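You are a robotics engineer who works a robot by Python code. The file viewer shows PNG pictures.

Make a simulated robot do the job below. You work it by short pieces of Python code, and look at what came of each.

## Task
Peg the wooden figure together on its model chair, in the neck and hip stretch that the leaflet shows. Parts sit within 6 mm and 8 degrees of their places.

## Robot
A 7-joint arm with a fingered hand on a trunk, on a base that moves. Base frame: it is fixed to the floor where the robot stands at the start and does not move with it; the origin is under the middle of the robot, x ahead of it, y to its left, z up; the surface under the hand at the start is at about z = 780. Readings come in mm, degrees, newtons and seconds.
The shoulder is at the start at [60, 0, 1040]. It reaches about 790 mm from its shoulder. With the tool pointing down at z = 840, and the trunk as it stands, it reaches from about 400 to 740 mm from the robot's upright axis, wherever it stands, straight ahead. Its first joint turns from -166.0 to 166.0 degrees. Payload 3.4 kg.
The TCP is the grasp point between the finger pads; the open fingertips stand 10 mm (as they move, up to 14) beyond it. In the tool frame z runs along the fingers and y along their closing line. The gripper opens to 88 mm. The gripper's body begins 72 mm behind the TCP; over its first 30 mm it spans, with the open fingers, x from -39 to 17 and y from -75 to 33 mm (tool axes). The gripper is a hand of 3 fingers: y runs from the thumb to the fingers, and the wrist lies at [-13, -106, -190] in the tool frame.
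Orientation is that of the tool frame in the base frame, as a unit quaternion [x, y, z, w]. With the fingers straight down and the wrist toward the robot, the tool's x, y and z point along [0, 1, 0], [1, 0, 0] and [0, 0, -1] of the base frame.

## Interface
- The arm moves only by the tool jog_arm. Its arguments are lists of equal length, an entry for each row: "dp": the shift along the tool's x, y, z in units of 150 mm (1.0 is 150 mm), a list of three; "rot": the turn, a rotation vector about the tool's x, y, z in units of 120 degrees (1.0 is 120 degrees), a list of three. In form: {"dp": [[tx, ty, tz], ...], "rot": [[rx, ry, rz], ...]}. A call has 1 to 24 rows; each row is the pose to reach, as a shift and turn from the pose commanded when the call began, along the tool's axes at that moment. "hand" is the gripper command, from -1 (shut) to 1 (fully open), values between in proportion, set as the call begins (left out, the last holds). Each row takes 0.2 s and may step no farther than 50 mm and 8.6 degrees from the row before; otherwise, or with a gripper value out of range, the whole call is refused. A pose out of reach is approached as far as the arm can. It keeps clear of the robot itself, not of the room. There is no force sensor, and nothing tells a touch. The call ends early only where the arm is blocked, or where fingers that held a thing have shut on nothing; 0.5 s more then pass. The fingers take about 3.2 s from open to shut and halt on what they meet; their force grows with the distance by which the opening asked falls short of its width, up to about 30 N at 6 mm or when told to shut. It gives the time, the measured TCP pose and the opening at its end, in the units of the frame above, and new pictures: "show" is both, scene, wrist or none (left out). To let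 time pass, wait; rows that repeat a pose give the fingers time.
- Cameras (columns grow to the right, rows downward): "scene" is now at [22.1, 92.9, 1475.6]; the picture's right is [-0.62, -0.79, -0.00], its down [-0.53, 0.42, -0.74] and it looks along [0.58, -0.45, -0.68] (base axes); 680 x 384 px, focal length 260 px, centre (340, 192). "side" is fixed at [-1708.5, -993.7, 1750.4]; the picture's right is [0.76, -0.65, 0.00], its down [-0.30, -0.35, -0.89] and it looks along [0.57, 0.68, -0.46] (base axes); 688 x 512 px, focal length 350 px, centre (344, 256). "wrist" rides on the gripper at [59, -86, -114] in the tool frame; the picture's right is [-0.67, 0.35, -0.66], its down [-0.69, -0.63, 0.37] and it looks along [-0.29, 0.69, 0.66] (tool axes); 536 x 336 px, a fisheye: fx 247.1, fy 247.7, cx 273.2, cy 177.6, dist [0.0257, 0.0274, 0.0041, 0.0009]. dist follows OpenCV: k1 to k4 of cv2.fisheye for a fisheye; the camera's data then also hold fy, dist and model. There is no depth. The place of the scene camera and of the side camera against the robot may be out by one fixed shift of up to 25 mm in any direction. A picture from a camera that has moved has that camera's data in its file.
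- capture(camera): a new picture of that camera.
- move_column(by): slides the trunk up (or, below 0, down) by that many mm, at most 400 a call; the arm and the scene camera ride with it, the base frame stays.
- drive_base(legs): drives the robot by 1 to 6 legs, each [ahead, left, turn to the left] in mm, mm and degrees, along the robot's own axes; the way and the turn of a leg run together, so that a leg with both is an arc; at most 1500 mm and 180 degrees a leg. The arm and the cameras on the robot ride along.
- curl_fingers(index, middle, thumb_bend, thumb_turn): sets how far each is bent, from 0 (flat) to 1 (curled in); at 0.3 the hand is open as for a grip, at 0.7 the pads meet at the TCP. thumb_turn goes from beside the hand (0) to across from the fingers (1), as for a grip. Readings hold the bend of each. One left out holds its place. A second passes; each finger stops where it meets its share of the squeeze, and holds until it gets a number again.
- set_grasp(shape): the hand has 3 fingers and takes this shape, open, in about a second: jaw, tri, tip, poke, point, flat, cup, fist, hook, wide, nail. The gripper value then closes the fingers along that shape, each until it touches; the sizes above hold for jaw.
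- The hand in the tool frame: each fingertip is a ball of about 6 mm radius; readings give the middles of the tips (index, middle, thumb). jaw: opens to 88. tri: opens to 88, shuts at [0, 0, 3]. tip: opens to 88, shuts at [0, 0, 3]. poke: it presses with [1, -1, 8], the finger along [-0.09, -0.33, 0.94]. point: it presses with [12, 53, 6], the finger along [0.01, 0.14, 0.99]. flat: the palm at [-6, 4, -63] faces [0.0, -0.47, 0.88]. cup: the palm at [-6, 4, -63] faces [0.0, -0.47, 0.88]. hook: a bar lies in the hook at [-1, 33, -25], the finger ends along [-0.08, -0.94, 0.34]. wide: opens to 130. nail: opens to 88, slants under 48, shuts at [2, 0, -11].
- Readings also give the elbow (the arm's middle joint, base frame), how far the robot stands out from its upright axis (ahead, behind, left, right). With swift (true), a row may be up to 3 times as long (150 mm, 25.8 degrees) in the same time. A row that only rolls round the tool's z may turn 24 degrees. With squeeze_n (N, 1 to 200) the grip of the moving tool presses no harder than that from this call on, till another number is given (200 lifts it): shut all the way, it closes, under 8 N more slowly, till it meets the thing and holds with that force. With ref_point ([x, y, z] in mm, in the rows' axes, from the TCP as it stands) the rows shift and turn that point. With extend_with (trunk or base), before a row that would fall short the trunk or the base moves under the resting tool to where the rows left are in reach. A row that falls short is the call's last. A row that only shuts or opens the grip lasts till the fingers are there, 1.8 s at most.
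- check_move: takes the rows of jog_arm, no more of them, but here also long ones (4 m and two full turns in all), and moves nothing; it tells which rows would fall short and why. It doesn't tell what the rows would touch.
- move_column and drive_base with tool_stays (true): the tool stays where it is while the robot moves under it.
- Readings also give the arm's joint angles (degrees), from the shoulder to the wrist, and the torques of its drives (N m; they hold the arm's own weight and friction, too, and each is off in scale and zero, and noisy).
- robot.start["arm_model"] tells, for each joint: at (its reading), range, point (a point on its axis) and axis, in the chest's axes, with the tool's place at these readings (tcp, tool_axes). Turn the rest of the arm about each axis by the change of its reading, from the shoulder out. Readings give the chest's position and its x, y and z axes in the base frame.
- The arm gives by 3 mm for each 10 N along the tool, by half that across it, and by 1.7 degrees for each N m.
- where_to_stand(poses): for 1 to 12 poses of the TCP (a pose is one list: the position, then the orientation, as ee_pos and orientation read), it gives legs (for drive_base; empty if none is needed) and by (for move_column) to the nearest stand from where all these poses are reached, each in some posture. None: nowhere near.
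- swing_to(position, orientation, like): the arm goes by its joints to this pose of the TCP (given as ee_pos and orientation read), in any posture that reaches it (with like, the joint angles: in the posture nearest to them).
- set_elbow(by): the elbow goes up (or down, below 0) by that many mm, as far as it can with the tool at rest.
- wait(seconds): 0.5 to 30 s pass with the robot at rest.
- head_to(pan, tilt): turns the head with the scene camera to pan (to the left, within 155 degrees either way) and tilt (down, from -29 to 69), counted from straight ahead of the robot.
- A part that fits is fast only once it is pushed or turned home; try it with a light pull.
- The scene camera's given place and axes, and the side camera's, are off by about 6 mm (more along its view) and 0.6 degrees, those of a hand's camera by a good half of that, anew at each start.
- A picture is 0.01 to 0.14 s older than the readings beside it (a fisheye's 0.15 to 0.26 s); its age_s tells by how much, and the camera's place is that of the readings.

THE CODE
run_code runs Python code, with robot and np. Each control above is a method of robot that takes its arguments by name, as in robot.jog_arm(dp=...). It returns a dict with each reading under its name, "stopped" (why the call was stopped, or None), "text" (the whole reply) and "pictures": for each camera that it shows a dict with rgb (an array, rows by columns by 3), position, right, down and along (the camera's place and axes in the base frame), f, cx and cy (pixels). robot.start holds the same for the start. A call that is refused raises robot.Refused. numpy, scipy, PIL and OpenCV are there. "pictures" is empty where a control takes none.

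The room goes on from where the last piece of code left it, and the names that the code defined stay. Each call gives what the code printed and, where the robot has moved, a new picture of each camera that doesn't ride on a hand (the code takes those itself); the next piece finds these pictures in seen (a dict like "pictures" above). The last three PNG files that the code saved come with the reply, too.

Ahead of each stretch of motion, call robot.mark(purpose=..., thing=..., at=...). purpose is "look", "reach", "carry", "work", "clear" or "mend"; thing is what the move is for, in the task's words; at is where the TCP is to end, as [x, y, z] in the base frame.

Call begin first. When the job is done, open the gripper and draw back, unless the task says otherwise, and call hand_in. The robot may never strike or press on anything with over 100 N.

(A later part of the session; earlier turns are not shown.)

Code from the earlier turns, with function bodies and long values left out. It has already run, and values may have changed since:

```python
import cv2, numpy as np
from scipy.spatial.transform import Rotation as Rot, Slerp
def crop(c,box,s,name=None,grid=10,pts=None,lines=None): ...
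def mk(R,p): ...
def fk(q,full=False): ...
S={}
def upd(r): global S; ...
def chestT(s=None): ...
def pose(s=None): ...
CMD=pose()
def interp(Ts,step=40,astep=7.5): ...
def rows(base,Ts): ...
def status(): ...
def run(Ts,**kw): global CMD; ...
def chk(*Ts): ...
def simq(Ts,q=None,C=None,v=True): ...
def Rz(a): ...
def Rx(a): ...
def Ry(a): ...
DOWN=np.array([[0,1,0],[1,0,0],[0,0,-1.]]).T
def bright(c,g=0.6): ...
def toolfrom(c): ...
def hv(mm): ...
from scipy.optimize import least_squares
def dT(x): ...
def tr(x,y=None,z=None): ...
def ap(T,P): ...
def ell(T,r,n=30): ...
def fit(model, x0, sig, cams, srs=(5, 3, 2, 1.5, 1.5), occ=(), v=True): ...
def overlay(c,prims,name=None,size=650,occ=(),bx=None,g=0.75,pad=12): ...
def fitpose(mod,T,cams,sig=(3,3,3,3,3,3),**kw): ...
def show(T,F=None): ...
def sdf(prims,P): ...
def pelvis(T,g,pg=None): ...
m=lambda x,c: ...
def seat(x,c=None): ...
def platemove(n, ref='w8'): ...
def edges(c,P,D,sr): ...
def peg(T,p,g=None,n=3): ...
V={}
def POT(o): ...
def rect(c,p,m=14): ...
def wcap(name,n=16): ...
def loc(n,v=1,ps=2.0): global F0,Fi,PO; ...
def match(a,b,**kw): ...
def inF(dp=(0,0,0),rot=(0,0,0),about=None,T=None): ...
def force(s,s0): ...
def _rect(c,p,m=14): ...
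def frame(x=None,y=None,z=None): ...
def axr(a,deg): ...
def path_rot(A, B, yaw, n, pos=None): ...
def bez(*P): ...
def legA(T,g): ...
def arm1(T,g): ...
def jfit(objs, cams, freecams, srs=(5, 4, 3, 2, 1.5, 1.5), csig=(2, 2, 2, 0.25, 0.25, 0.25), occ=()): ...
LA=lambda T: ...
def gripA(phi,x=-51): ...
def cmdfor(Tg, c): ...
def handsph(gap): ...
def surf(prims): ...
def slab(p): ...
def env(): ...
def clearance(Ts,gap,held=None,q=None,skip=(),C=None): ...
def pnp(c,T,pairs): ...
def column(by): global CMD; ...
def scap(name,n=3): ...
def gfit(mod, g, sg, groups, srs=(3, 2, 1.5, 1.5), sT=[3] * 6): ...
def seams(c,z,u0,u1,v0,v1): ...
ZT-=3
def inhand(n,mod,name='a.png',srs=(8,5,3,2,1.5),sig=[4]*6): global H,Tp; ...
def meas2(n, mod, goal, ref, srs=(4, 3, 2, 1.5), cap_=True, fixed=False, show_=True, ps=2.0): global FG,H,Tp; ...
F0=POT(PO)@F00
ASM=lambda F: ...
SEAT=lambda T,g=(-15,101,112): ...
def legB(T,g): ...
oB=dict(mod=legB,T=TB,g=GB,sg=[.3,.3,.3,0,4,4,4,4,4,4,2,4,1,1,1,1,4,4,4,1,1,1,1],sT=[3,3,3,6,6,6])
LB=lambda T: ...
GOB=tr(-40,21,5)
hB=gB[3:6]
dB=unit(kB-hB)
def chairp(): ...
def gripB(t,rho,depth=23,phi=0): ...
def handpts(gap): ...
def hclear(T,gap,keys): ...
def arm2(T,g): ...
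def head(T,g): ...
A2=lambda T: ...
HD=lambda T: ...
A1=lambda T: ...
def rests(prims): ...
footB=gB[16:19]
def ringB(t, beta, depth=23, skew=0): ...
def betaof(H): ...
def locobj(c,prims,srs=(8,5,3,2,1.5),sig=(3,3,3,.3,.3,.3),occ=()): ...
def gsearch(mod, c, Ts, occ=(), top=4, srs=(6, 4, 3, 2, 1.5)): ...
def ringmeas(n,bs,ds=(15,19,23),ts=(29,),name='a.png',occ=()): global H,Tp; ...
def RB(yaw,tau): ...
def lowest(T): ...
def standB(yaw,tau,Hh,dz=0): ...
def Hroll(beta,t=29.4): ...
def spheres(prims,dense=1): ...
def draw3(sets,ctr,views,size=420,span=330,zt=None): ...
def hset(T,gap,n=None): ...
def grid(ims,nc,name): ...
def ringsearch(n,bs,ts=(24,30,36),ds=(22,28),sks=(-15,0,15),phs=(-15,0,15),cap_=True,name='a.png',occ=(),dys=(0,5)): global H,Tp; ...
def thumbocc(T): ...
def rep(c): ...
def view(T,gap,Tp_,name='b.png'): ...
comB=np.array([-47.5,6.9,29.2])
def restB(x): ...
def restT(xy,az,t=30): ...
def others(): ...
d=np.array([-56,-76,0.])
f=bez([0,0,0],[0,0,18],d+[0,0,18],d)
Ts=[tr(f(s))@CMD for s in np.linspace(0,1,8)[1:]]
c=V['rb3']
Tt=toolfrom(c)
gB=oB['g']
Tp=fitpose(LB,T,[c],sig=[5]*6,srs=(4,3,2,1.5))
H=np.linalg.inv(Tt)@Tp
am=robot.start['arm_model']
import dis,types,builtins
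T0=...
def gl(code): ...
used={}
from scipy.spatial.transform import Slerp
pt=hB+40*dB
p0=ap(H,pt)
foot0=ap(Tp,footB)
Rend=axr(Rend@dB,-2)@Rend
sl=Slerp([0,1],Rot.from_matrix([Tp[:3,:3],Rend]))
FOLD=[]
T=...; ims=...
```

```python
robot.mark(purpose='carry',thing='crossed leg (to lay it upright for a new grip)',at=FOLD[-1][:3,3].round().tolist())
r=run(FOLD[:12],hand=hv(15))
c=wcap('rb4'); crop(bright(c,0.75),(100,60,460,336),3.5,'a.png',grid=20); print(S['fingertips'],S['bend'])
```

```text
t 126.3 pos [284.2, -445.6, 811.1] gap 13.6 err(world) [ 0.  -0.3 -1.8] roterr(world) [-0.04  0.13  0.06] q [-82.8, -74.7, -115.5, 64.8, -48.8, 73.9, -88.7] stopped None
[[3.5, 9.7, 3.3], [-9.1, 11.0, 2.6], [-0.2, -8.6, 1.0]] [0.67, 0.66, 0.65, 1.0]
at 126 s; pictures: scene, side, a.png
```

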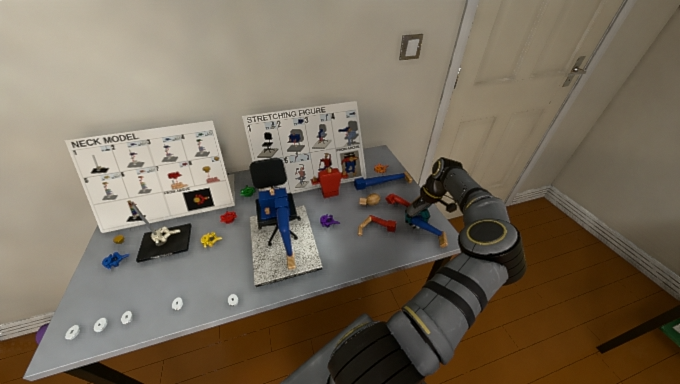

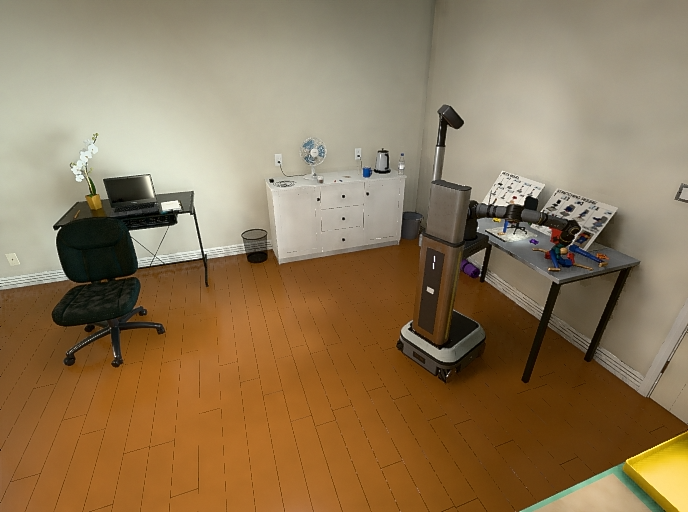

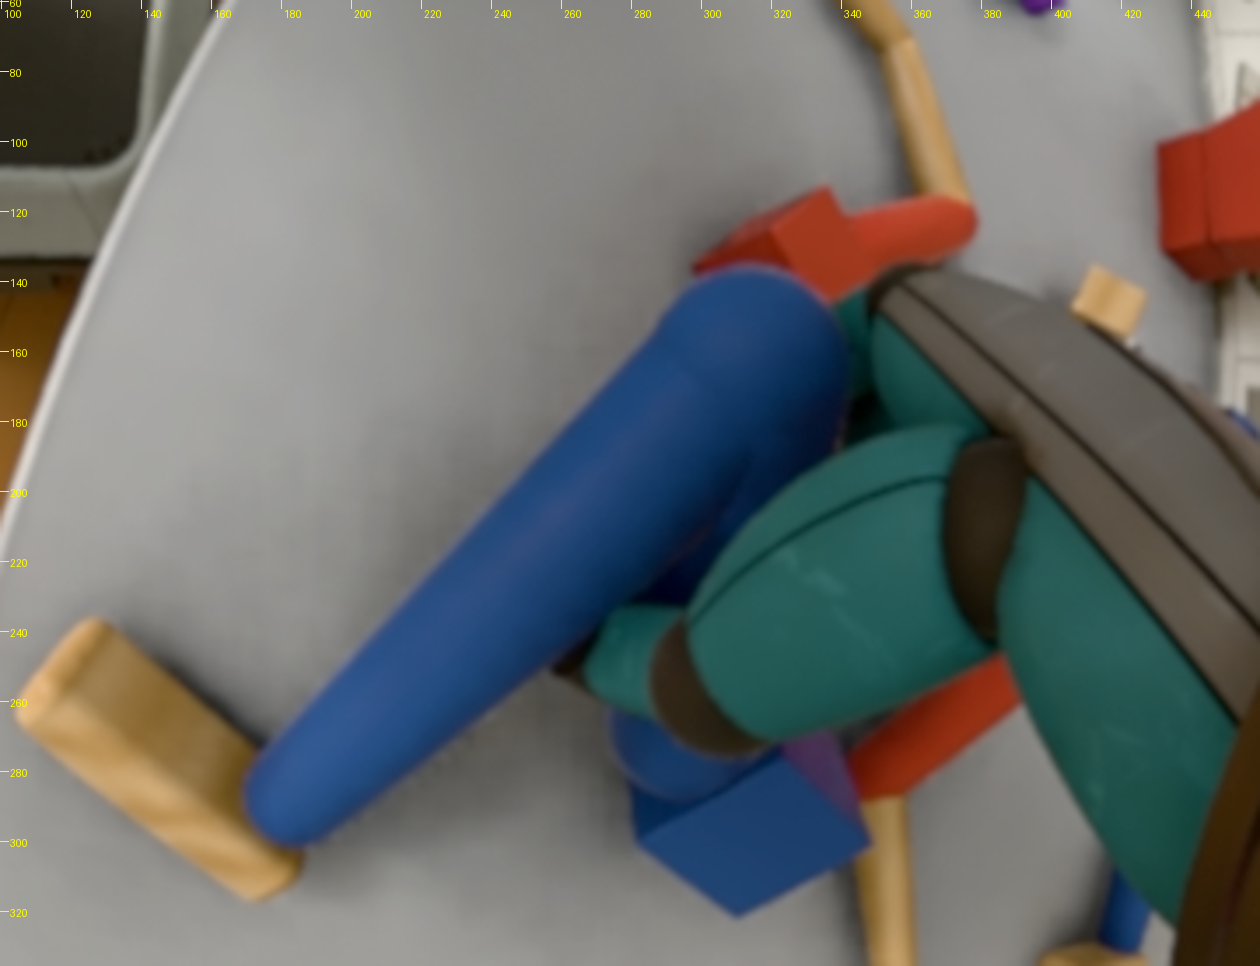

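```python
c=V['rb4']; Tt=toolfrom(c)
T=pnp(c,Tt@np.linalg.inv(ringB(40,55,20)),[(gB[6:9],(314,162)),(gB[9:12],(183,288)),(gB[16:19]+[-26.3,0,0],(117,250)),((17.7,-16.8,32),(310,321.5)),((17.7,16.8,32),(348.5,301)),((-17.7,-16.8,32),(281,300))])
Tp=fitpose(LB,T,[c],sig=[5]*6,srs=(4,3,2,1.5)); H=np.linalg.inv(Tt)@Tp; rep(c); view(Tt,14,Tp)
```

```text
pnp res [-0.4  2.8 -4.6  4.9  1.9 -3.7  0.9  0.8  0.8 -2.5  1.6 -2.8]
x [-3.32, 2.58, 3.56, 5.66, 1.87, 0.63] 
 sd [0.16, 0.17, 0.16, 0.32, 0.15, 0.08] med 0.41 n 99
{'beta': np.float64(49.3), 't': np.float64(55.0), 'axis_at': array([  0. ,   4.3, -32. ]), 'axis_dir': array([ 0.71,  0.12, -0.69])} [[3.5, 9.7, 3.3], [-9.1, 11.0, 2.6], [-0.2, -8.6, 1.0]] [0.67, 0.66, 0.65, 1.0] lowest [ 224.4 -483.3    1.1] foot [ 212.509 -470.745  794.171]
at 126 s; pictures: a.png, b.png
```

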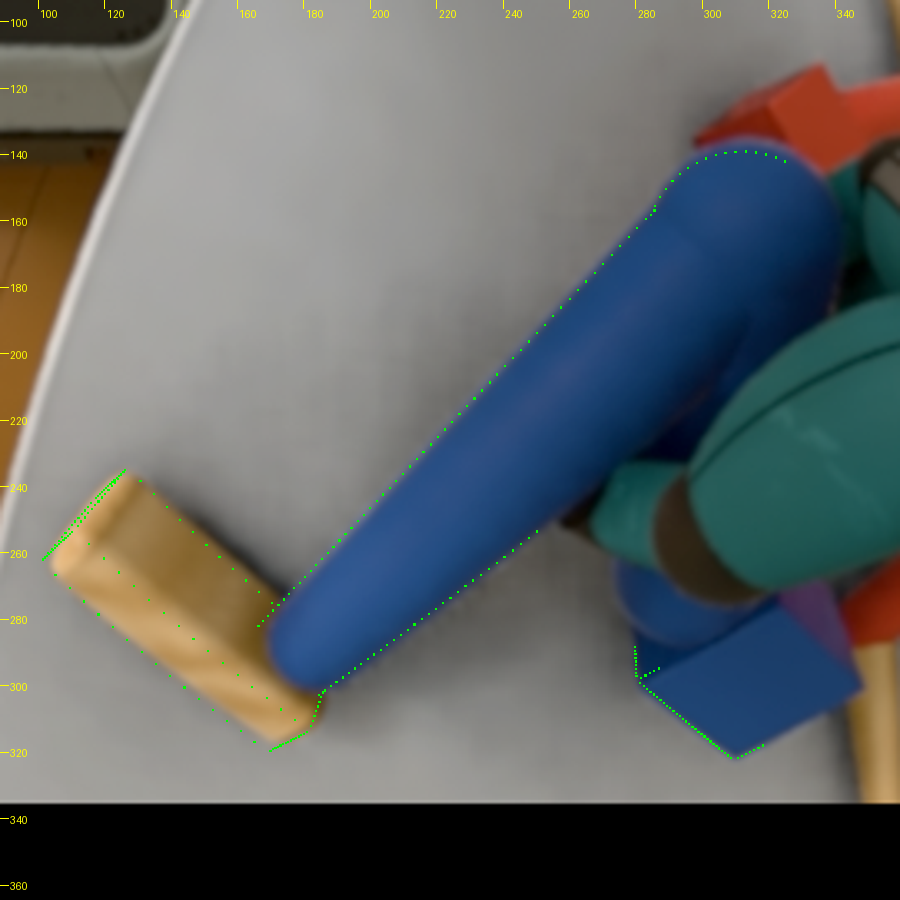

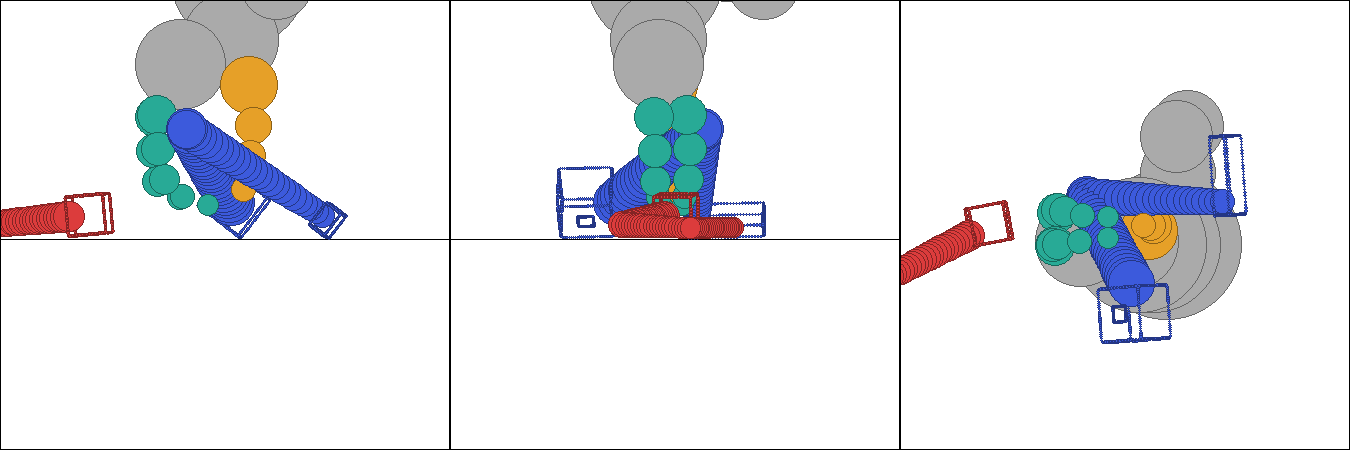

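```python
def thighco(Tl,P):
    p=ap(np.linalg.inv(Tl),P)-hB; t=p@dB; r=p-np.outer(t,dB); dn=np.array([0,0,-1.]); dn=dn-dB*(dn@dB); dn/=np.linalg.norm(dn); out=np.cross(dB,dn); out*=np.sign(out[1])
    return np.round(np.c_[t,np.linalg.norm(r,axis=1),np.degrees(np.arctan2(r@out,r@dn))],1)
print(thighco(Tp,ap(Tt,np.array(S['fingertips']))))
Tp4=Tp.copy(); a_=ap(Tp,[-17.7,-16.8,0]); b_=ap(Tp,[-112,-68,38]); print(a_,b_,[np.round(ap(Tp,hB+t*dB)-[0,0,ZT],1) for t in(0,23,40,81)])
def piv(a):
    R=axr((b_-a_)/np.linalg.norm(b_-a_),a); return mk(R,a_-R@a_)@Tp4
for a in(-40,-20,-10,10,20,40): print(a,[np.round(ap(piv(a),hB+t*dB)-[0,0,ZT],1) for t in(23,81)])
for b in (55,62,70,80):
    T=F0@GOB@ringB(23,b,6); print(b,hclear(T,24,['legA','pelvis','chair']),hclear(T,36,['legA','pelvis','chair']),show(T)); simq(interp([CMD,T]))
```

```text
[[ 33.6  28.9 -53. ]
 [ 25.3  21.1 -40. ]
 [ 30.5  25.7 -92.1]]
[ 306.978 -480.282  783.54 ] [ 196.932 -451.192  784.741] [array([ 309. , -476.2,   24.7]), array([ 303.4, -458.7,   38.5]), array([ 299.2, -445.7,   48.7]), array([ 289.1, -414.5,   73.3])]
-40 [array([ 296.2, -485.8,   42.8]), array([ 274.1, -472. ,   94.7])]
-20 [array([ 299.9, -471.9,   43.2]), array([ 282.2, -441.4,   89.2])]
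-10 [array([ 301.7, -465.1,   41.5]), array([ 285.8, -427.3,   82.5])]
10 [array([ 304.8, -452.9,   34.5]), array([ 291.9, -403.4,   62. ])]
20 [array([ 306.1, -447.8,   29.5]), array([ 294.1, -394.4,   48.9])]
40 [array([ 307.9, -440.5,   17.2]), array([ 296.7, -383.6,   18.8])]
55 legA:21(2) pelvis:2(4) chair:-6(4) legA:19(2) pelvis:3(1) chair:-9(4) ([513.0, -33.8, 928.0], [-128.7, -15.5, 120.0])
q [-158.  -71. -122.   36.  -44.  107.  -23.] worst 0.0001
62 legA:20(2) pelvis:3(1) chair:-3(4) legA:17(2) pelvis:1(1) chair:-6(4) ([513.4, -33.5, 927.5], [-135.7, -15.5, 120.0])
q [-149.  -66. -119.   50.  -41.   97.  -19.] worst 0.0001
70 legA:19(2) pelvis:1(1) chair:0(4) legA:16(2) pelvis:0(1) chair:-2(1) ([513.9, -33.0, 926.9], [-143.7, -15.5, 120.0])
q [-141.  -62. -116.   62.  -38.   87.  -17.] worst 0.0001
80 legA:18(2) pelvis:1(1) chair:2(1) legA:14(2) pelvis:1(1) chair:0(1) ([514.6, -32.5, 926.4], [-153.7, -15.5, 120.0])
q [-131.  -59. -112.   74.  -36.   75.  -17.] worst 0.0001
at 126 s; pictures: none, as the robot has not moved
```

```python
Tg=piv(17)@ringB(24,66,7); Tc=cmdfor(Tg,V['rb4']); print(show(Tg),hclear(Tg,26,['table','arm1','arm2']))
Ts=interp([CMD,Tc],5,5); clearance(Ts[::2],24); chk(*Ts)
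robot.mark(purpose='reach',thing='crossed leg',at=Tc[:3,3].round().tolist())
r=run(Ts,hand=hv(24))
c=wcap('rb5'); Tt=toolfrom(c)
Tp=gsearch(LB,c,[tr(dx,dy,0)@piv(a) for a in (0,5,10,15,20,25,30,40) for dx in(-5,0,5) for dy in(-5,0,5)]); H=np.linalg.inv(Tt)@Tp
def rep(c):
    print(betaof(H),S['fingertips'],S['bend'],'lowest',np.round(lowest(Tp)-[0,0,ZT],1),'\n',thighco(Tp,ap(toolfrom(c),np.array(S['fingertips'])))); overlay(c,LB(Tp),'a.png',1000)
rep(c); view(Tt,24,Tp)
```

```text
([303.2, -446.3, 806.7], [-164.9, -22.1, 103.2]) table:8(1) arm1:28(5) arm2:38(6)
0 [ 286 -445  812] [ -85  -76 -116   60  -47   76  -87]  hand1-table 15 | arm13-head 175
1 [ 290 -445  811] [ -89  -79 -116   51  -44   81  -83]  hand1-table 14 | arm13-head 173
2 [ 295 -446  811] [ -94  -83 -117   39  -42   87  -79]  hand1-table 13 | arm13-head 171
3 [ 299 -446  810] [-106  -84 -147   20  -10   93  -82] ERR0.003 hand1-table 12 | arm13-head 171
4 [ 303 -446  809] [-105  -84 -147   21   -7   93  -74] ERR0.037 hand1-table 10 | arm13-table 165
would fall short: row 8, 9 (row 8: joint 2, 3 at its end (1 is at the shoulder); short by 3.0 mm and 5.0 degrees; no clear posture reaches the last pose from here; it does with the base 0.0 mm ahead and -100.0 to the left; it does with the tool turned by [-15.0, -26.0, -3.0] degrees about the base axes; with extend_with the robot looks for a place from which the rows are in reach)
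fingertips at the last pose, as now bent (base frame): [[310.0, -439.0, 802.0], [314.0, -450.0, 798.0], [295.0, -448.0, 807.0]]
t 128.4 pos [297.6, -445.4, 807.1] gap 21.6 err(world) [-5.6  0.5 -1.5] roterr(world) [-5.1  -1.31  7.33] q [-104.1, -84.1, -139.7, 22.3, -17.1, 92.0, -80.3] stopped None
scores [np.float64(0.66), np.float64(0.66), np.float64(0.32), np.float64(0.27)]
{'beta': np.float64(63.7), 't': np.float64(46.5), 'axis_at': array([  0. ,   0. , -10.7]), 'axis_dir': array([ 0.97,  0.23, -0.11])} [[4.9, 19.6, 4.2], [-10.0, 17.8, 3.1], [-0.8, -18.5, 2.4]] [0.58, 0.59, 0.61, 1.0] lowest [ 302.9 -506.6    1.5] 
 [[ 54.   24.    6.7]
 [ 39.3  23.6  14.5]
 [ 40.   21.7 -96.9]]
at 128 s; pictures: scene, side, a.png, b.png
```

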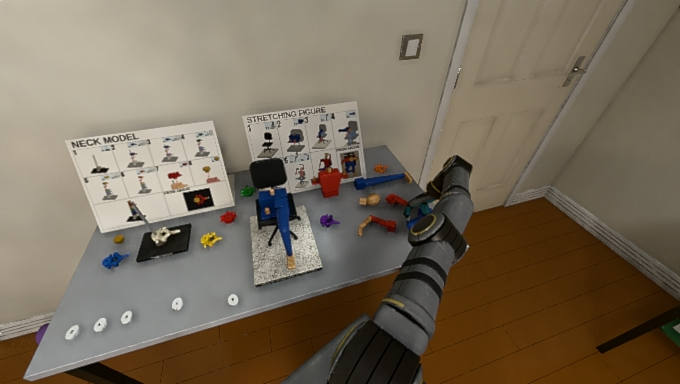

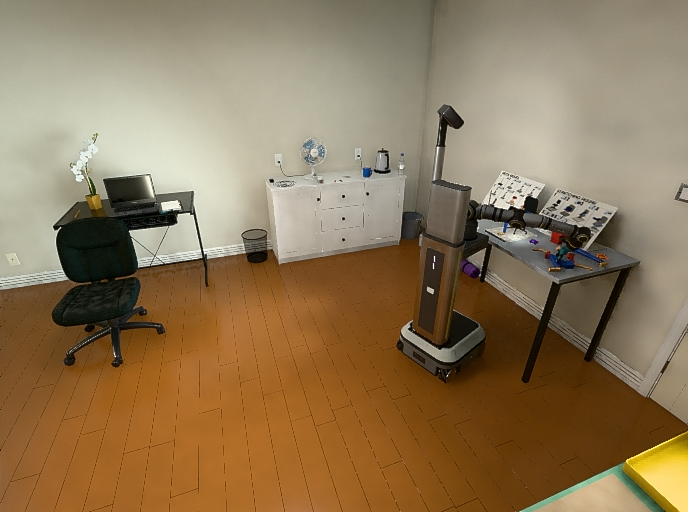

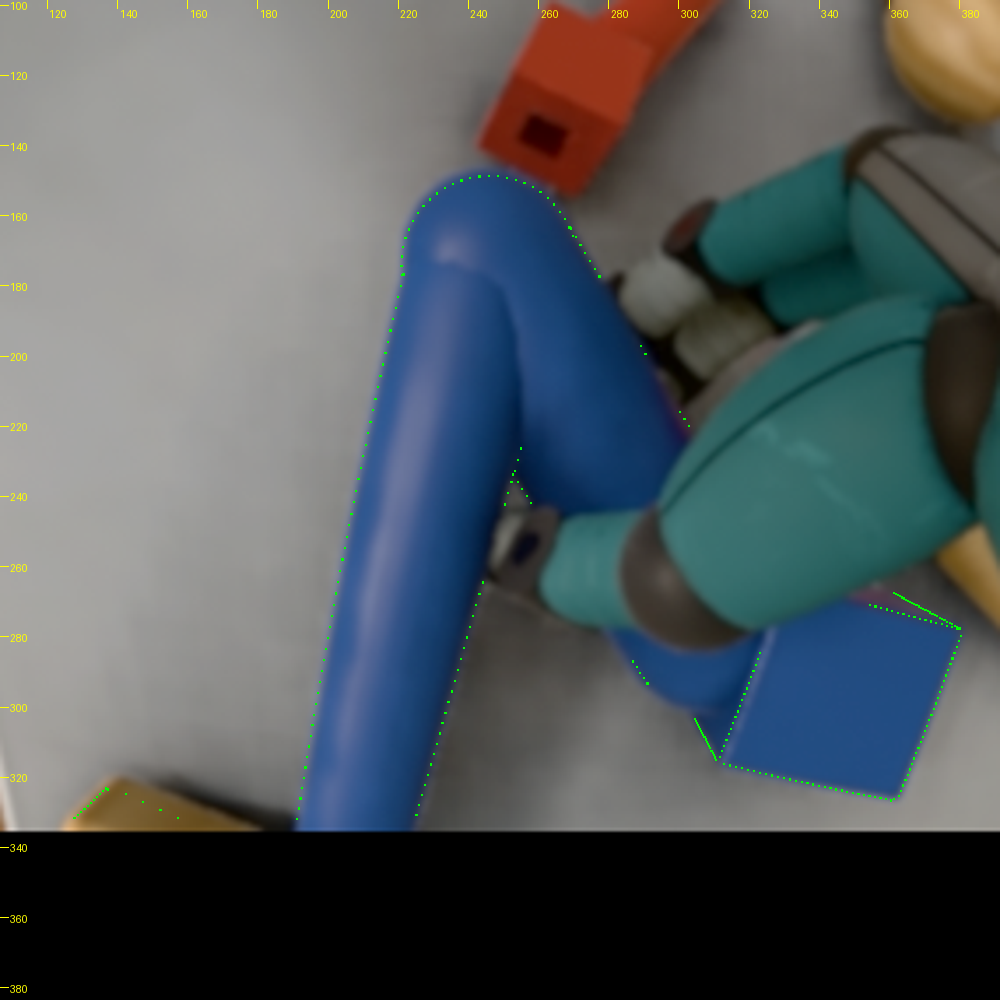

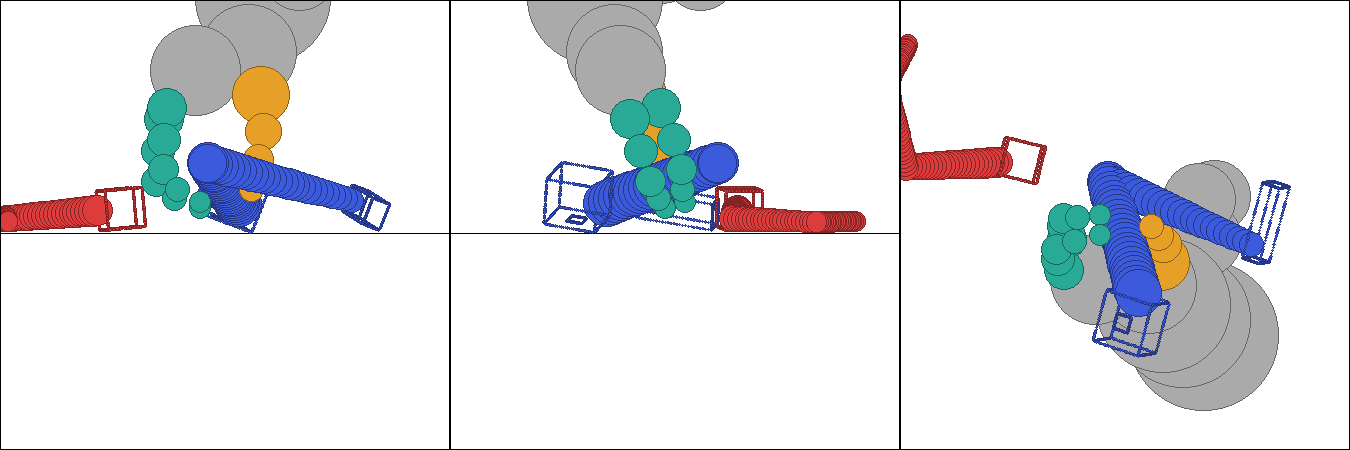

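```python
print(S['text'][:900])
Tp4=Tp.copy(); a_=ap(Tp,[-17.7,-16.8,0]); b_=ap(Tp,[-112,-68,38]); print(a_,b_)
# expected lie: same corner and toe
def lieB():
    T=restT((0,0),0); a=ap(T,[-17.7,-16.8,0]); b=ap(T,[-112,-68,38]); an=np.degrees(np.arctan2(*(b_-a_)[1::-1])-np.arctan2(*(b-a)[1::-1])); T=mk(Rz(an),[0,0,0])@T; a=ap(T,[-17.7,-16.8,0]); return tr(a_[0]-a[0],a_[1]-a[1],0)@T
TL=lieB(); print(show(TL),ap(TL,gB[6:9]))
LBs=lambda T:LB(T)+[ell(T@tr(hB),[15.34]*3,20)]
def cornergrip(TL,tau=5,phi=8,zt=10.5,sk=19):
    d=TL[:3,:3]@dB; az=np.degrees(np.arctan2(d[1],d[0]))+sk; R=Rz(az-90)@DOWN@Rx(tau)@Ry(-phi); pr=[p for i,p in enumerate(LBs(TL)) if i in(0,2,6)]
    def res(x):
        T=mk(R,x[:3]); P=ap(T,np.array([[5,x[3],3],[-9.4,x[3],3],[0,-x[3],2]])); return np.r_[sdf(pr,P)-5.2,P[0,2]-ZT-zt]
    o=least_squares(res,np.r_[ap(TL,[-22,3,12]),21]); return mk(R,o.x[:3]),o.x[3],o.fun
for tau,phi,zt,sk in [(0,0,9.5,19),(5,8,8,19),(5,8,8,12),(5,8,8,6),(8,10,7.5,15)]:
    T,h,e=cornergrip(TL,tau,phi,zt,sk); G=np.linalg.inv(TL)@T; P=np.array([[5,h,3],[-9.4,h,3],[0,-h,2]])
    print(tau,phi,sk,'half',round(h,1),np.round(e,1),'tips part',np.round(ap(G,P),1).tolist(),'z',np.round(ap(T,P)[:,2]-ZT,1),thighco(TL,ap(T,P)).tolist())
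    Tf=F0@GOB@G; print('   ',hclear(Tf,2*h-12,['legA','pelvis','chair']),hclear(tr(0,0,4)@Tf,2*h-4,['legA','pelvis','chair']),hclear(T,44,['arm1','arm2','table'])); simq(interp([pose(),T])); simq(interp([pose(),Tf]))
```

```text
t: 128.4
ee_pos: [297.6, -445.4, 807.1]
orientation: [0.544, 0.816, -0.025, -0.194]
finger_gap: 21.6
shape: jaw
bend: [0.58, 0.59, 0.61, 1.0]
fingertips: [[4.9, 19.6, 4.2], [-10.0, 17.8, 3.1], [-0.8, -18.5, 2.4]]
joint angles: [-104.1, -84.1, -139.7, 22.3, -17.1, 92.0, -80.3]
joint torques: [0.39, 11.5, 2.99, -5.52, 0.2, 0.21, -0.03]
elbow: [146.9, -246.6, 1040.4]
out of reach, approached as far as the arm can: row 8 (row 8: joint 2, 3 at its end (1 is at the shoulder); short by 3.0 mm and 5.0 degrees)
joints allow a turn about the tool's z of: [170.0, 0.0]
trunk travel left (down, up): [-513.0, 77.0]
robot x, y, heading: [3.2, 0.0, 0.2]
stands out: [360.0, 245.0, 237.0, 588.0]
chest position: [0.1, 0.0, 1039.3]
chest axes: [[1.0, 0.0, 0.0005], [0.0, 1.0, 0.0006], [-0.0005, -0.0006, 1.0]]
head pan, tilt: [-38.2, 42.7]
[ 299.495 -501.839  782.058] [ 194.025 -459.101  784.825]
([322.9, -503.2, 789.9], [0.6, -21.5, -49.0]) [ 301.588 -403.861  795.213]
0 0 19 half 21.7 [-0.  0.  0.  0.] tips part [[-24.4, 26.5, 10.6], [-11.7, 22.0, 5.6], [-32.1, -16.2, 15.1]] z [ 9.5  9.5 10.5] [[17.9, 20.2, 60.5], [4.2, 24.8, 62.8], [-1.0, 20.5, -90.0]]
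    legA:0(11) pelvis:0(1) chair:4(1) legA:-1(2) pelvis:5(1) chair:8(1) arm1:48(5) arm2:26(6) table:3(0)
q [ -89.  -80. -132.   43.  -12.   70.  -95.] worst 0.0001
q [-129.  -57. -123.   71.  -10.   70.  -51.] worst 0.0001
5 8 19 half 21.8 [ 0. -0. -0. -0.] tips part [[-25.5, 26.3, 9.4], [-12.1, 22.0, 6.3], [-31.7, -16.3, 18.2]] z [ 8.  10.  13.5] [[18.2, 20.2, 56.0], [4.7, 24.3, 63.8], [-0.6, 20.5, -98.5]]
    legA:2(2) pelvis:1(1) chair:5(1) legA:0(2) pelvis:5(1) chair:8(1) arm1:43(5) arm2:28(6) table:1(0)
q [ -83.  -72. -132.   62.  -15.   55.  -95.] worst 0.0001
q [-131.  -52. -124.   76.  -14.   66.  -51.] worst 0.0001
5 8 12 half 20.7 [-0.  0.  0.  0.] tips part [[-27.5, 27.9, 10.2], [-14.7, 22.0, 7.3], [-37.7, -11.3, 20.3]] z [ 8.  10.  13.3] [[20.9, 20.1, 56.1], [7.0, 22.6, 63.0], [7.6, 20.4, -98.4]]
    legA:7(2) pelvis:2(1) chair:6(1) legA:5(2) pelvis:6(1) chair:9(1) arm1:41(5) arm2:28(6) table:1(0)
q [ -81.  -68. -132.   69.  -15.   48.  -88.] worst 0.0001
q [-131.  -48. -125.   80.  -15.   62.  -44.] worst 0.0001
5 8 6 half 24.0 [ 0. -0.  0.  0.] tips part [[5.1, 21.3, -2.6], [17.3, 14.1, -5.2], [-11.8, -22.0, 10.8]] z [ 8.  10.  13.9] [[-11.0, 35.7, 64.0], [-25.2, 37.0, 67.2], [-20.9, 12.3, -94.9]]
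    legA:-9(11) pelvis:-7(1) chair:-6(1) legA:-8(2) pelvis:-7(1) chair:-3(1) arm1:74(7) arm2:0(4) table:1(0)
q [ -86.  -72. -134.   58.  -15.   49.  -83.] worst 0.0001
q [-135.  -52. -130.   72.  -17.   63.  -39.] worst 0.0001
8 10 15 half 22.8 [ 0. -0.  0.  0.] tips part [[3.9, 21.2, -2.7], [17.2, 16.2, -5.2], [-4.6, -22.0, 9.9]] z [ 7.5 10.  15.7] [[-10.2, 35.1, 63.0], [-23.8, 38.6, 67.6], [-26.5, 7.9, -102.3]]
    legA:-9(11) pelvis:-7(1) chair:-6(1) legA:-8(2) pelvis:-5(1) chair:-3(1) arm1:70(7) arm2:0(4) table:0(0)
q [ -89.  -74. -134.   53.  -17.   55.  -91.] worst 0.0001
q [-137.  -55. -128.   66.  -19.   69.  -48.] worst 0.0001
at 128 s; pictures: none, as the robot has not moved
```

```python
import re,json
def tipsat(dp):
    t=robot.check_move(dp=[(np.array(dp)/150).tolist()],rot=[[0,0,0]])['text']; return np.array(json.loads(t.split('(base frame):')[1].strip().split('\n')[0]))
def readcmd():
    ax=[];ce=[]
    for i in range(3):
        e=np.eye(3)[i]*1500; a,b=tipsat(e).mean(0),tipsat(-e).mean(0); ax.append((a-b)/3000); ce.append((a+b)/2)
    M=np.array(ax).T; R=Rot.from_matrix(M).as_matrix(); print('orth err',np.abs(M-R).max().round(4)); ce.append(tipsat([0,0,0]).mean(0))
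    return mk(R,np.mean(ce,0)-R@np.mean(S['fingertips'],0))
Cn=readcmd(); print(show(Cn,pose()),show(Cn,Ts[7]))
```

```text
orth err 0.0
([1.1, -0.1, 0.2], [0.1, -0.1, 0.1]) ([1.8, -2.6, 3.3], [1.4, -3.5, -2.6])
at 128 s; pictures: scene, side
```

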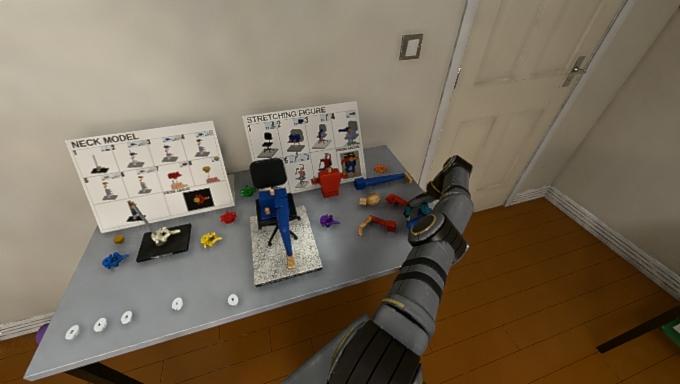

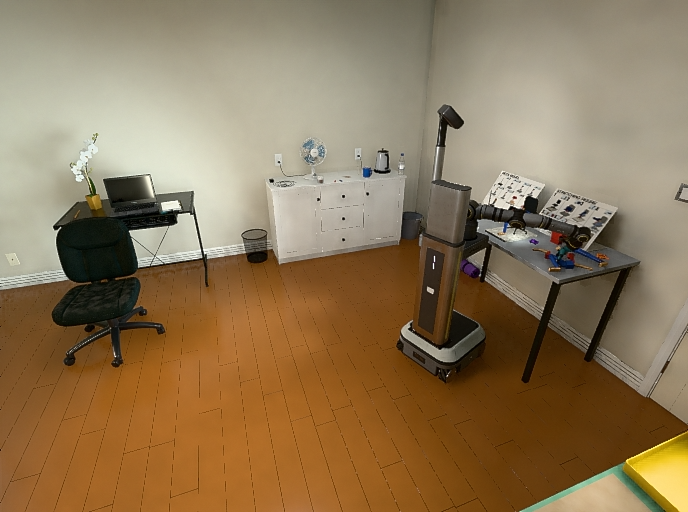

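```python
CMD=Cn
def run(Ts,**kw):
    global CMD
    for i in range(0,len(Ts),24):
        ch=Ts[i:i+24]
        r=upd(robot.jog_arm(**rows(CMD,ch),**kw)); kw.pop('hand',None)
        if r['stopped'] or 'out of reach' in r['text']:
            print('STOPPED',r['text']); CMD=readcmd(); return r
        CMD=ch[-1]
    status(); return r
def ok(Ts):
    t=robot.check_move(**rows(CMD,Ts if len(Ts)<=24 else Ts[::-1][::2][::-1]))['text']; print(t.split('\n')[0]); assert t.startswith('every row')
V['rb5']['cmd']=CMD.copy()
Tg,h,e=cornergrip(TL,5,6,8.5,15); R=Tg[:3,:3]; Rm=Slerp([0,1],Rot.from_matrix([CMD[:3,:3],R]))(0.5).as_matrix()
p1=ap(TL,hB+40*dB)+3*R[:,1]; p1[2]=ZT+16; p2=ap(TL,hB+22*dB); p2[2]=ZT+16
Ts=interp([CMD,cmdfor(mk(Rm,p1),V['rb5'])],4,4)+interp([cmdfor(mk(Rm,p1),V['rb5']),cmdfor(mk(R,p2),V['rb5'])],5,4)
print(len(Ts),[np.round(t[:3,3]).tolist() for t in Ts],[hclear(t,40,['table','arm1']) for t in Ts[::2]]); ok(Ts)
robot.mark(purpose='reach',thing='crossed leg',at=Tg[:3,3].round().tolist())
r=run(Ts,hand=hv(44))
c=wcap('rb6'); Tt=toolfrom(c); cc=ap(TL,comB)
Tp=gsearch(LBs,c,[tr(cc+[dx,dy,0])@mk(Rz(a),[0,0,0])@tr(-cc)@TL for a in (-12,-6,0,6,12) for dx in(-8,-4,0,4,8) for dy in(-12,-6,0,6,12)]); H=np.linalg.inv(Tt)@Tp; rep(c); print(show(Tp),show(TL))
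```

```text
8 [[300.0, -444.0, 805.0], [302.0, -444.0, 802.0], [304.0, -443.0, 800.0], [307.0, -443.0, 798.0], [306.0, -448.0, 798.0], [306.0, -452.0, 798.0], [306.0, -457.0, 798.0], [305.0, -462.0, 798.0]] ['table:6(1) arm1:18(5)', 'table:3(1) arm1:15(5)', 'table:2(1) arm1:18(5)', 'table:4(0) arm1:26(5)']
every row is in reach
t 130.5 pos [305.3, -461.9, 798.0] gap 44.0 err(world) [ 0.1 -0.1  0.3] roterr(world) [ 0.19 -0.07 -0.04] q [-79.5, -69.6, -128.3, 69.1, -19.3, 51.6, -86.6] stopped None
scores [np.float64(0.68), np.float64(0.68), np.float64(0.68), np.float64(0.68)]
{'beta': np.float64(88.1), 't': np.float64(23.0), 'axis_at': array([ 0. , -4.1,  0.6]), 'axis_dir': array([ 0.98,  0.14, -0.11])} [[5.2, 27.7, 3.6], [-10.3, 28.1, 2.0], [0.1, -28.6, 2.6]] [0.5, 0.5, 0.5, 1.0] lowest [ 305.6 -485.9    1. ] 
 [[  32.4   31.    64.2]
 [  17.4   33.4   70.5]
 [  19.4   24.3 -104.3]]
([323.4, -502.3, 790.6], [1.6, -20.9, -42.8]) ([322.9, -503.2, 789.9], [0.6, -21.5, -49.0])
at 130 s; pictures: scene, side, a.png
```

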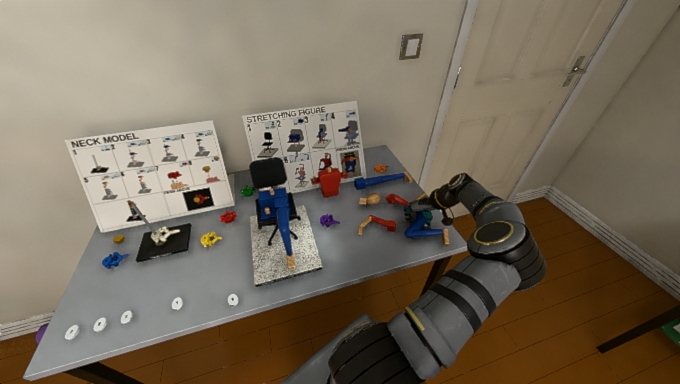

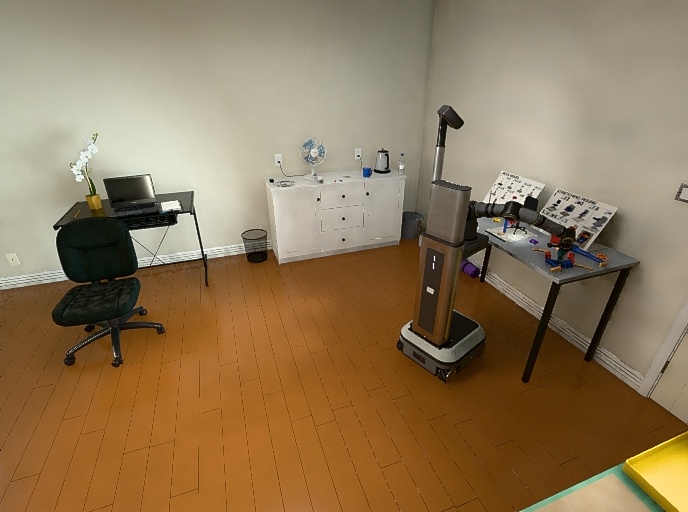

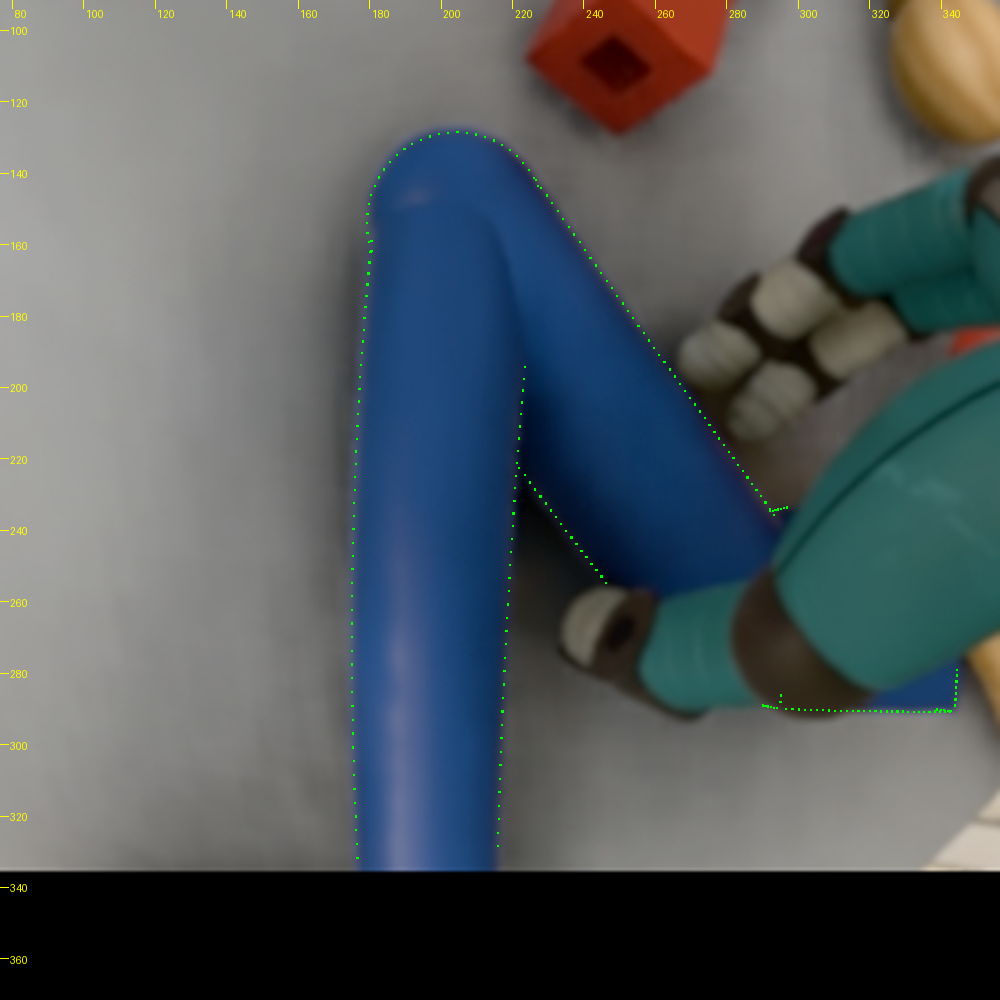

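```python
c=V['rb6']; dd=Tp[:3,:3]@dB; pp=ap(Tp,hB+30*dB)
x=fit(lambda x,c:LBs(tr(0,0,x[3])@restT(x[:2],x[2])),[pp[0],pp[1],np.degrees(np.arctan2(dd[1],dd[0])),0],[3,3,3,2],[c],srs=(3,2,1.5))
TL=restT(x[:2],x[2]); Tg,h,e=cornergrip(TL,4,6,8.5,15); print(h,e,np.round(ap(np.linalg.inv(TL)@Tg,np.array([[5,h,3],[-9.4,h,3],[0,-h,2]])),1)); Tg=tr(0,0,x[3])@Tg
Tc=cmdfor(Tg,c); Ts=interp([CMD,Tc],5,4); print(show(Tc,CMD))
for T in interp([toolfrom(c),Tg],5,4): print(np.round(sdf(LBs(tr(0,0,x[3])@TL),ap(T,np.array(S['fingertips'])))-6,1))
ok(Ts); r=run(Ts,hand=hv(40))
c=wcap('rb7'); Tt=toolfrom(c); Tp=fitpose(LBs,tr(0,0,x[3])@TL,[c],srs=(5,3,2,1.5)); H=np.linalg.inv(Tt)@Tp; rep(c); print(np.round(ap(np.linalg.inv(H),np.array([[5,h,3],[-9.4,h,3],[0,-h,2]])),1))
```

```text
x [300.36, -456.59, 100.01, 1.39] 
 sd [0.12, 0.07, 0.08, 0.17] med 0.26 n 70
21.161662343095117 [-0.  0.  0.  0.] [[-26.3  27.3  10.2]
 [-13.4  22.    6.8]
 [-35.2 -13.5  19. ]]
([-13.2, -5.8, 3.6], [-1.5, -0.7, -6.0])
[ 8.5 11.2  4.4]
[7.  8.5 5.4]
[5.5 5.4 6.4]
every row is in reach
t 131.6 pos [303.5, -476.8, 797.0] gap 40.3 err(world) [-0.4 -0.2  1. ] roterr(world) [0.07 0.1  0.19] q [-82.6, -75.3, -127.0, 57.3, -20.0, 60.7, -94.4] stopped None
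x [-1.75, 2.21, -0.26, -0.04, 2.08, 0.48] 
 sd [0.2, 0.12, 0.34, 0.16, 0.26, 0.07] med 0.16 n 68
{'beta': np.float64(91.5), 't': np.float64(7.8), 'axis_at': array([ 0. ,  1.2, -1.4]), 'axis_dir': array([ 0.96,  0.25, -0.13])} [[5.0, 26.0, 2.0], [-8.9, 25.9, 3.0], [-0.2, -27.1, 2.2]] [0.52, 0.52, 0.51, 1.0] lowest [ 306.  -483.8    1.4] 
 [[ 18.4  23.2  63.3]
 [  4.9  26.5  66.3]
 [ -0.1  27.4 -99.3]]
[[-24.9  24.8  10.3]
 [-11.8  19.4   7.3]
 [-34.2 -15.9  18.7]]
at 132 s; pictures: scene, side, a.png
```

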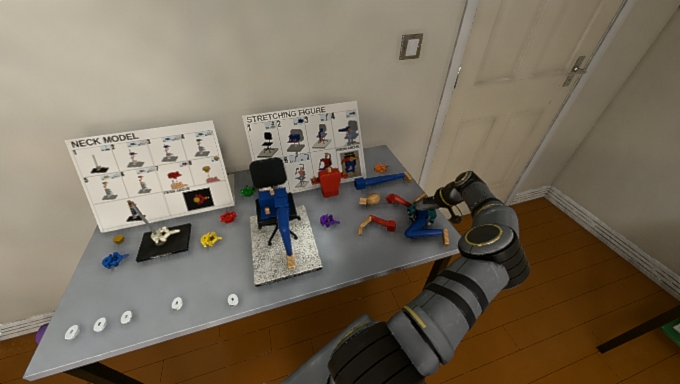

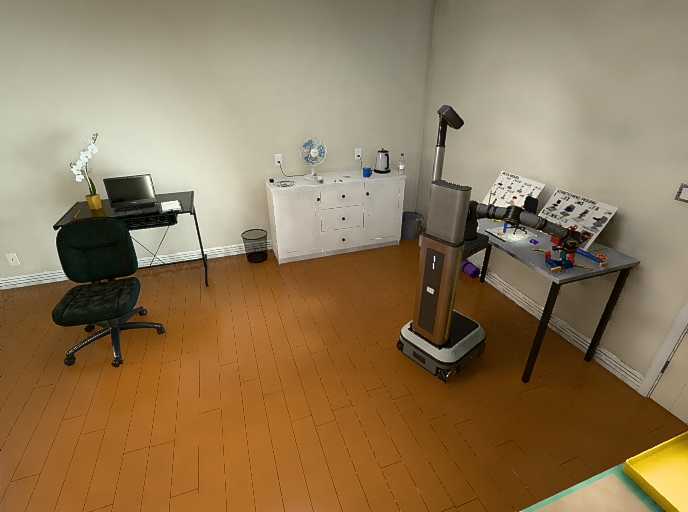

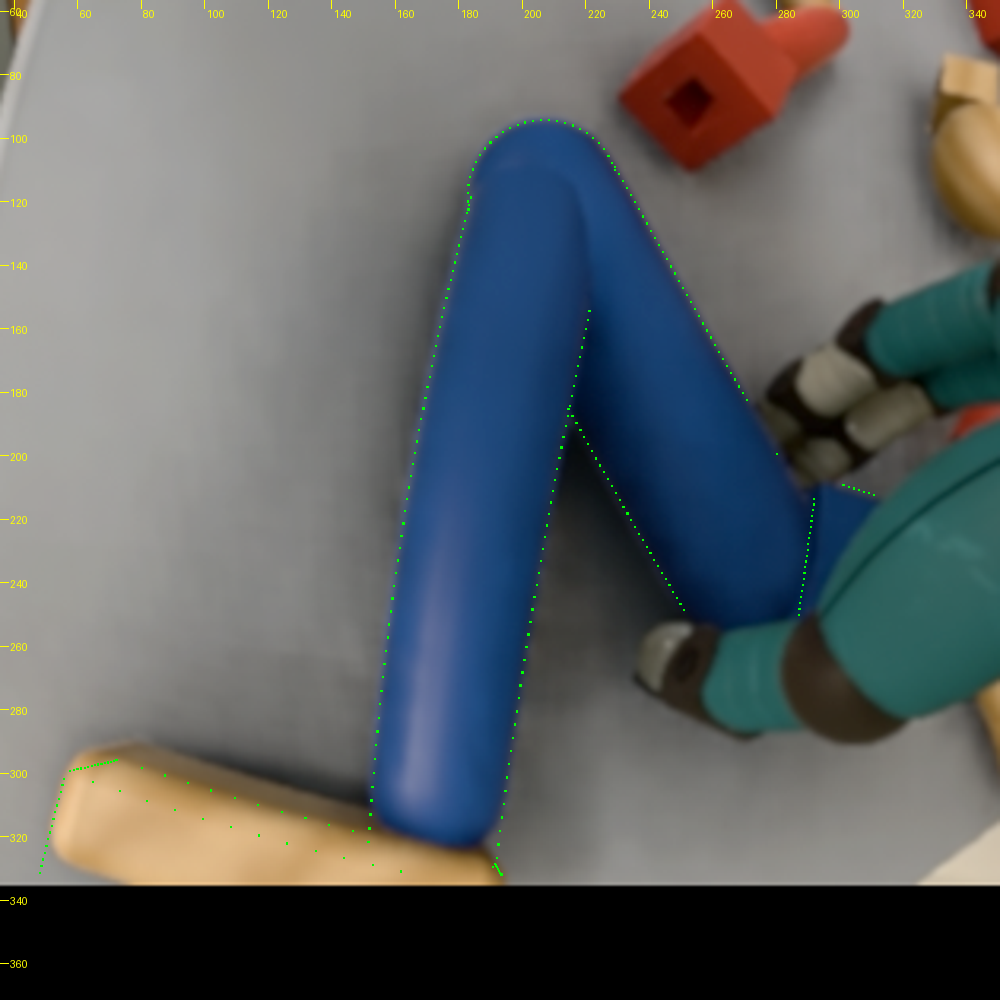

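```python
T=CMD@tr(0,1.5,0.5)
r=run([T,T,T,T],hand=-1,squeeze_n=15); print(S['fingertips'])
c=wcap('rb8'); Tt=toolfrom(c); Tp=fitpose(LBs,Tp,[c],srs=(6,4,3,2,1.5)); H=np.linalg.inv(Tt)@Tp; rep(c); print(np.round(ap(np.linalg.inv(H),np.array(S['fingertips'])),1))
```

```text
t 132.9 pos [304.8, -476.8, 794.8] gap 27.7 err(world) [-0.4 -0.8 -0.6] roterr(world) [ 0.11 -0.05  0.3 ] q [-82.8, -75.4, -127.0, 57.4, -20.1, 60.4, -94.3] stopped None
[[5.3, 18.5, 2.8], [-8.8, 20.9, 3.2], [-0.5, -21.4, 2.0]]
x [-0.32, 0.31, -1.41, -0.41, -0.06, -0.68] 
 sd [0.17, 0.11, 0.31, 0.14, 0.24, 0.06] med 0.14 n 67
{'beta': np.float64(91.9), 't': np.float64(7.2), 'axis_at': array([ 0. ,  0.6, -2.1]), 'axis_dir': array([ 0.96,  0.27, -0.12])} [[5.3, 18.5, 2.8], [-8.8, 20.9, 3.2], [-0.5, -21.4, 2.0]] [0.59, 0.57, 0.57, 1.0] lowest [ 306.6 -483.4   -0.1] 
 [[ 16.5  16.9  54.5]
 [  3.6  22.4  63. ]
 [  0.3  21.3 -95.7]]
[[-25.7  22.7  10.3]
 [-12.3  19.8   6.5]
 [-33.1 -16.3  17.5]]
at 133 s; pictures: scene, side, a.png
```

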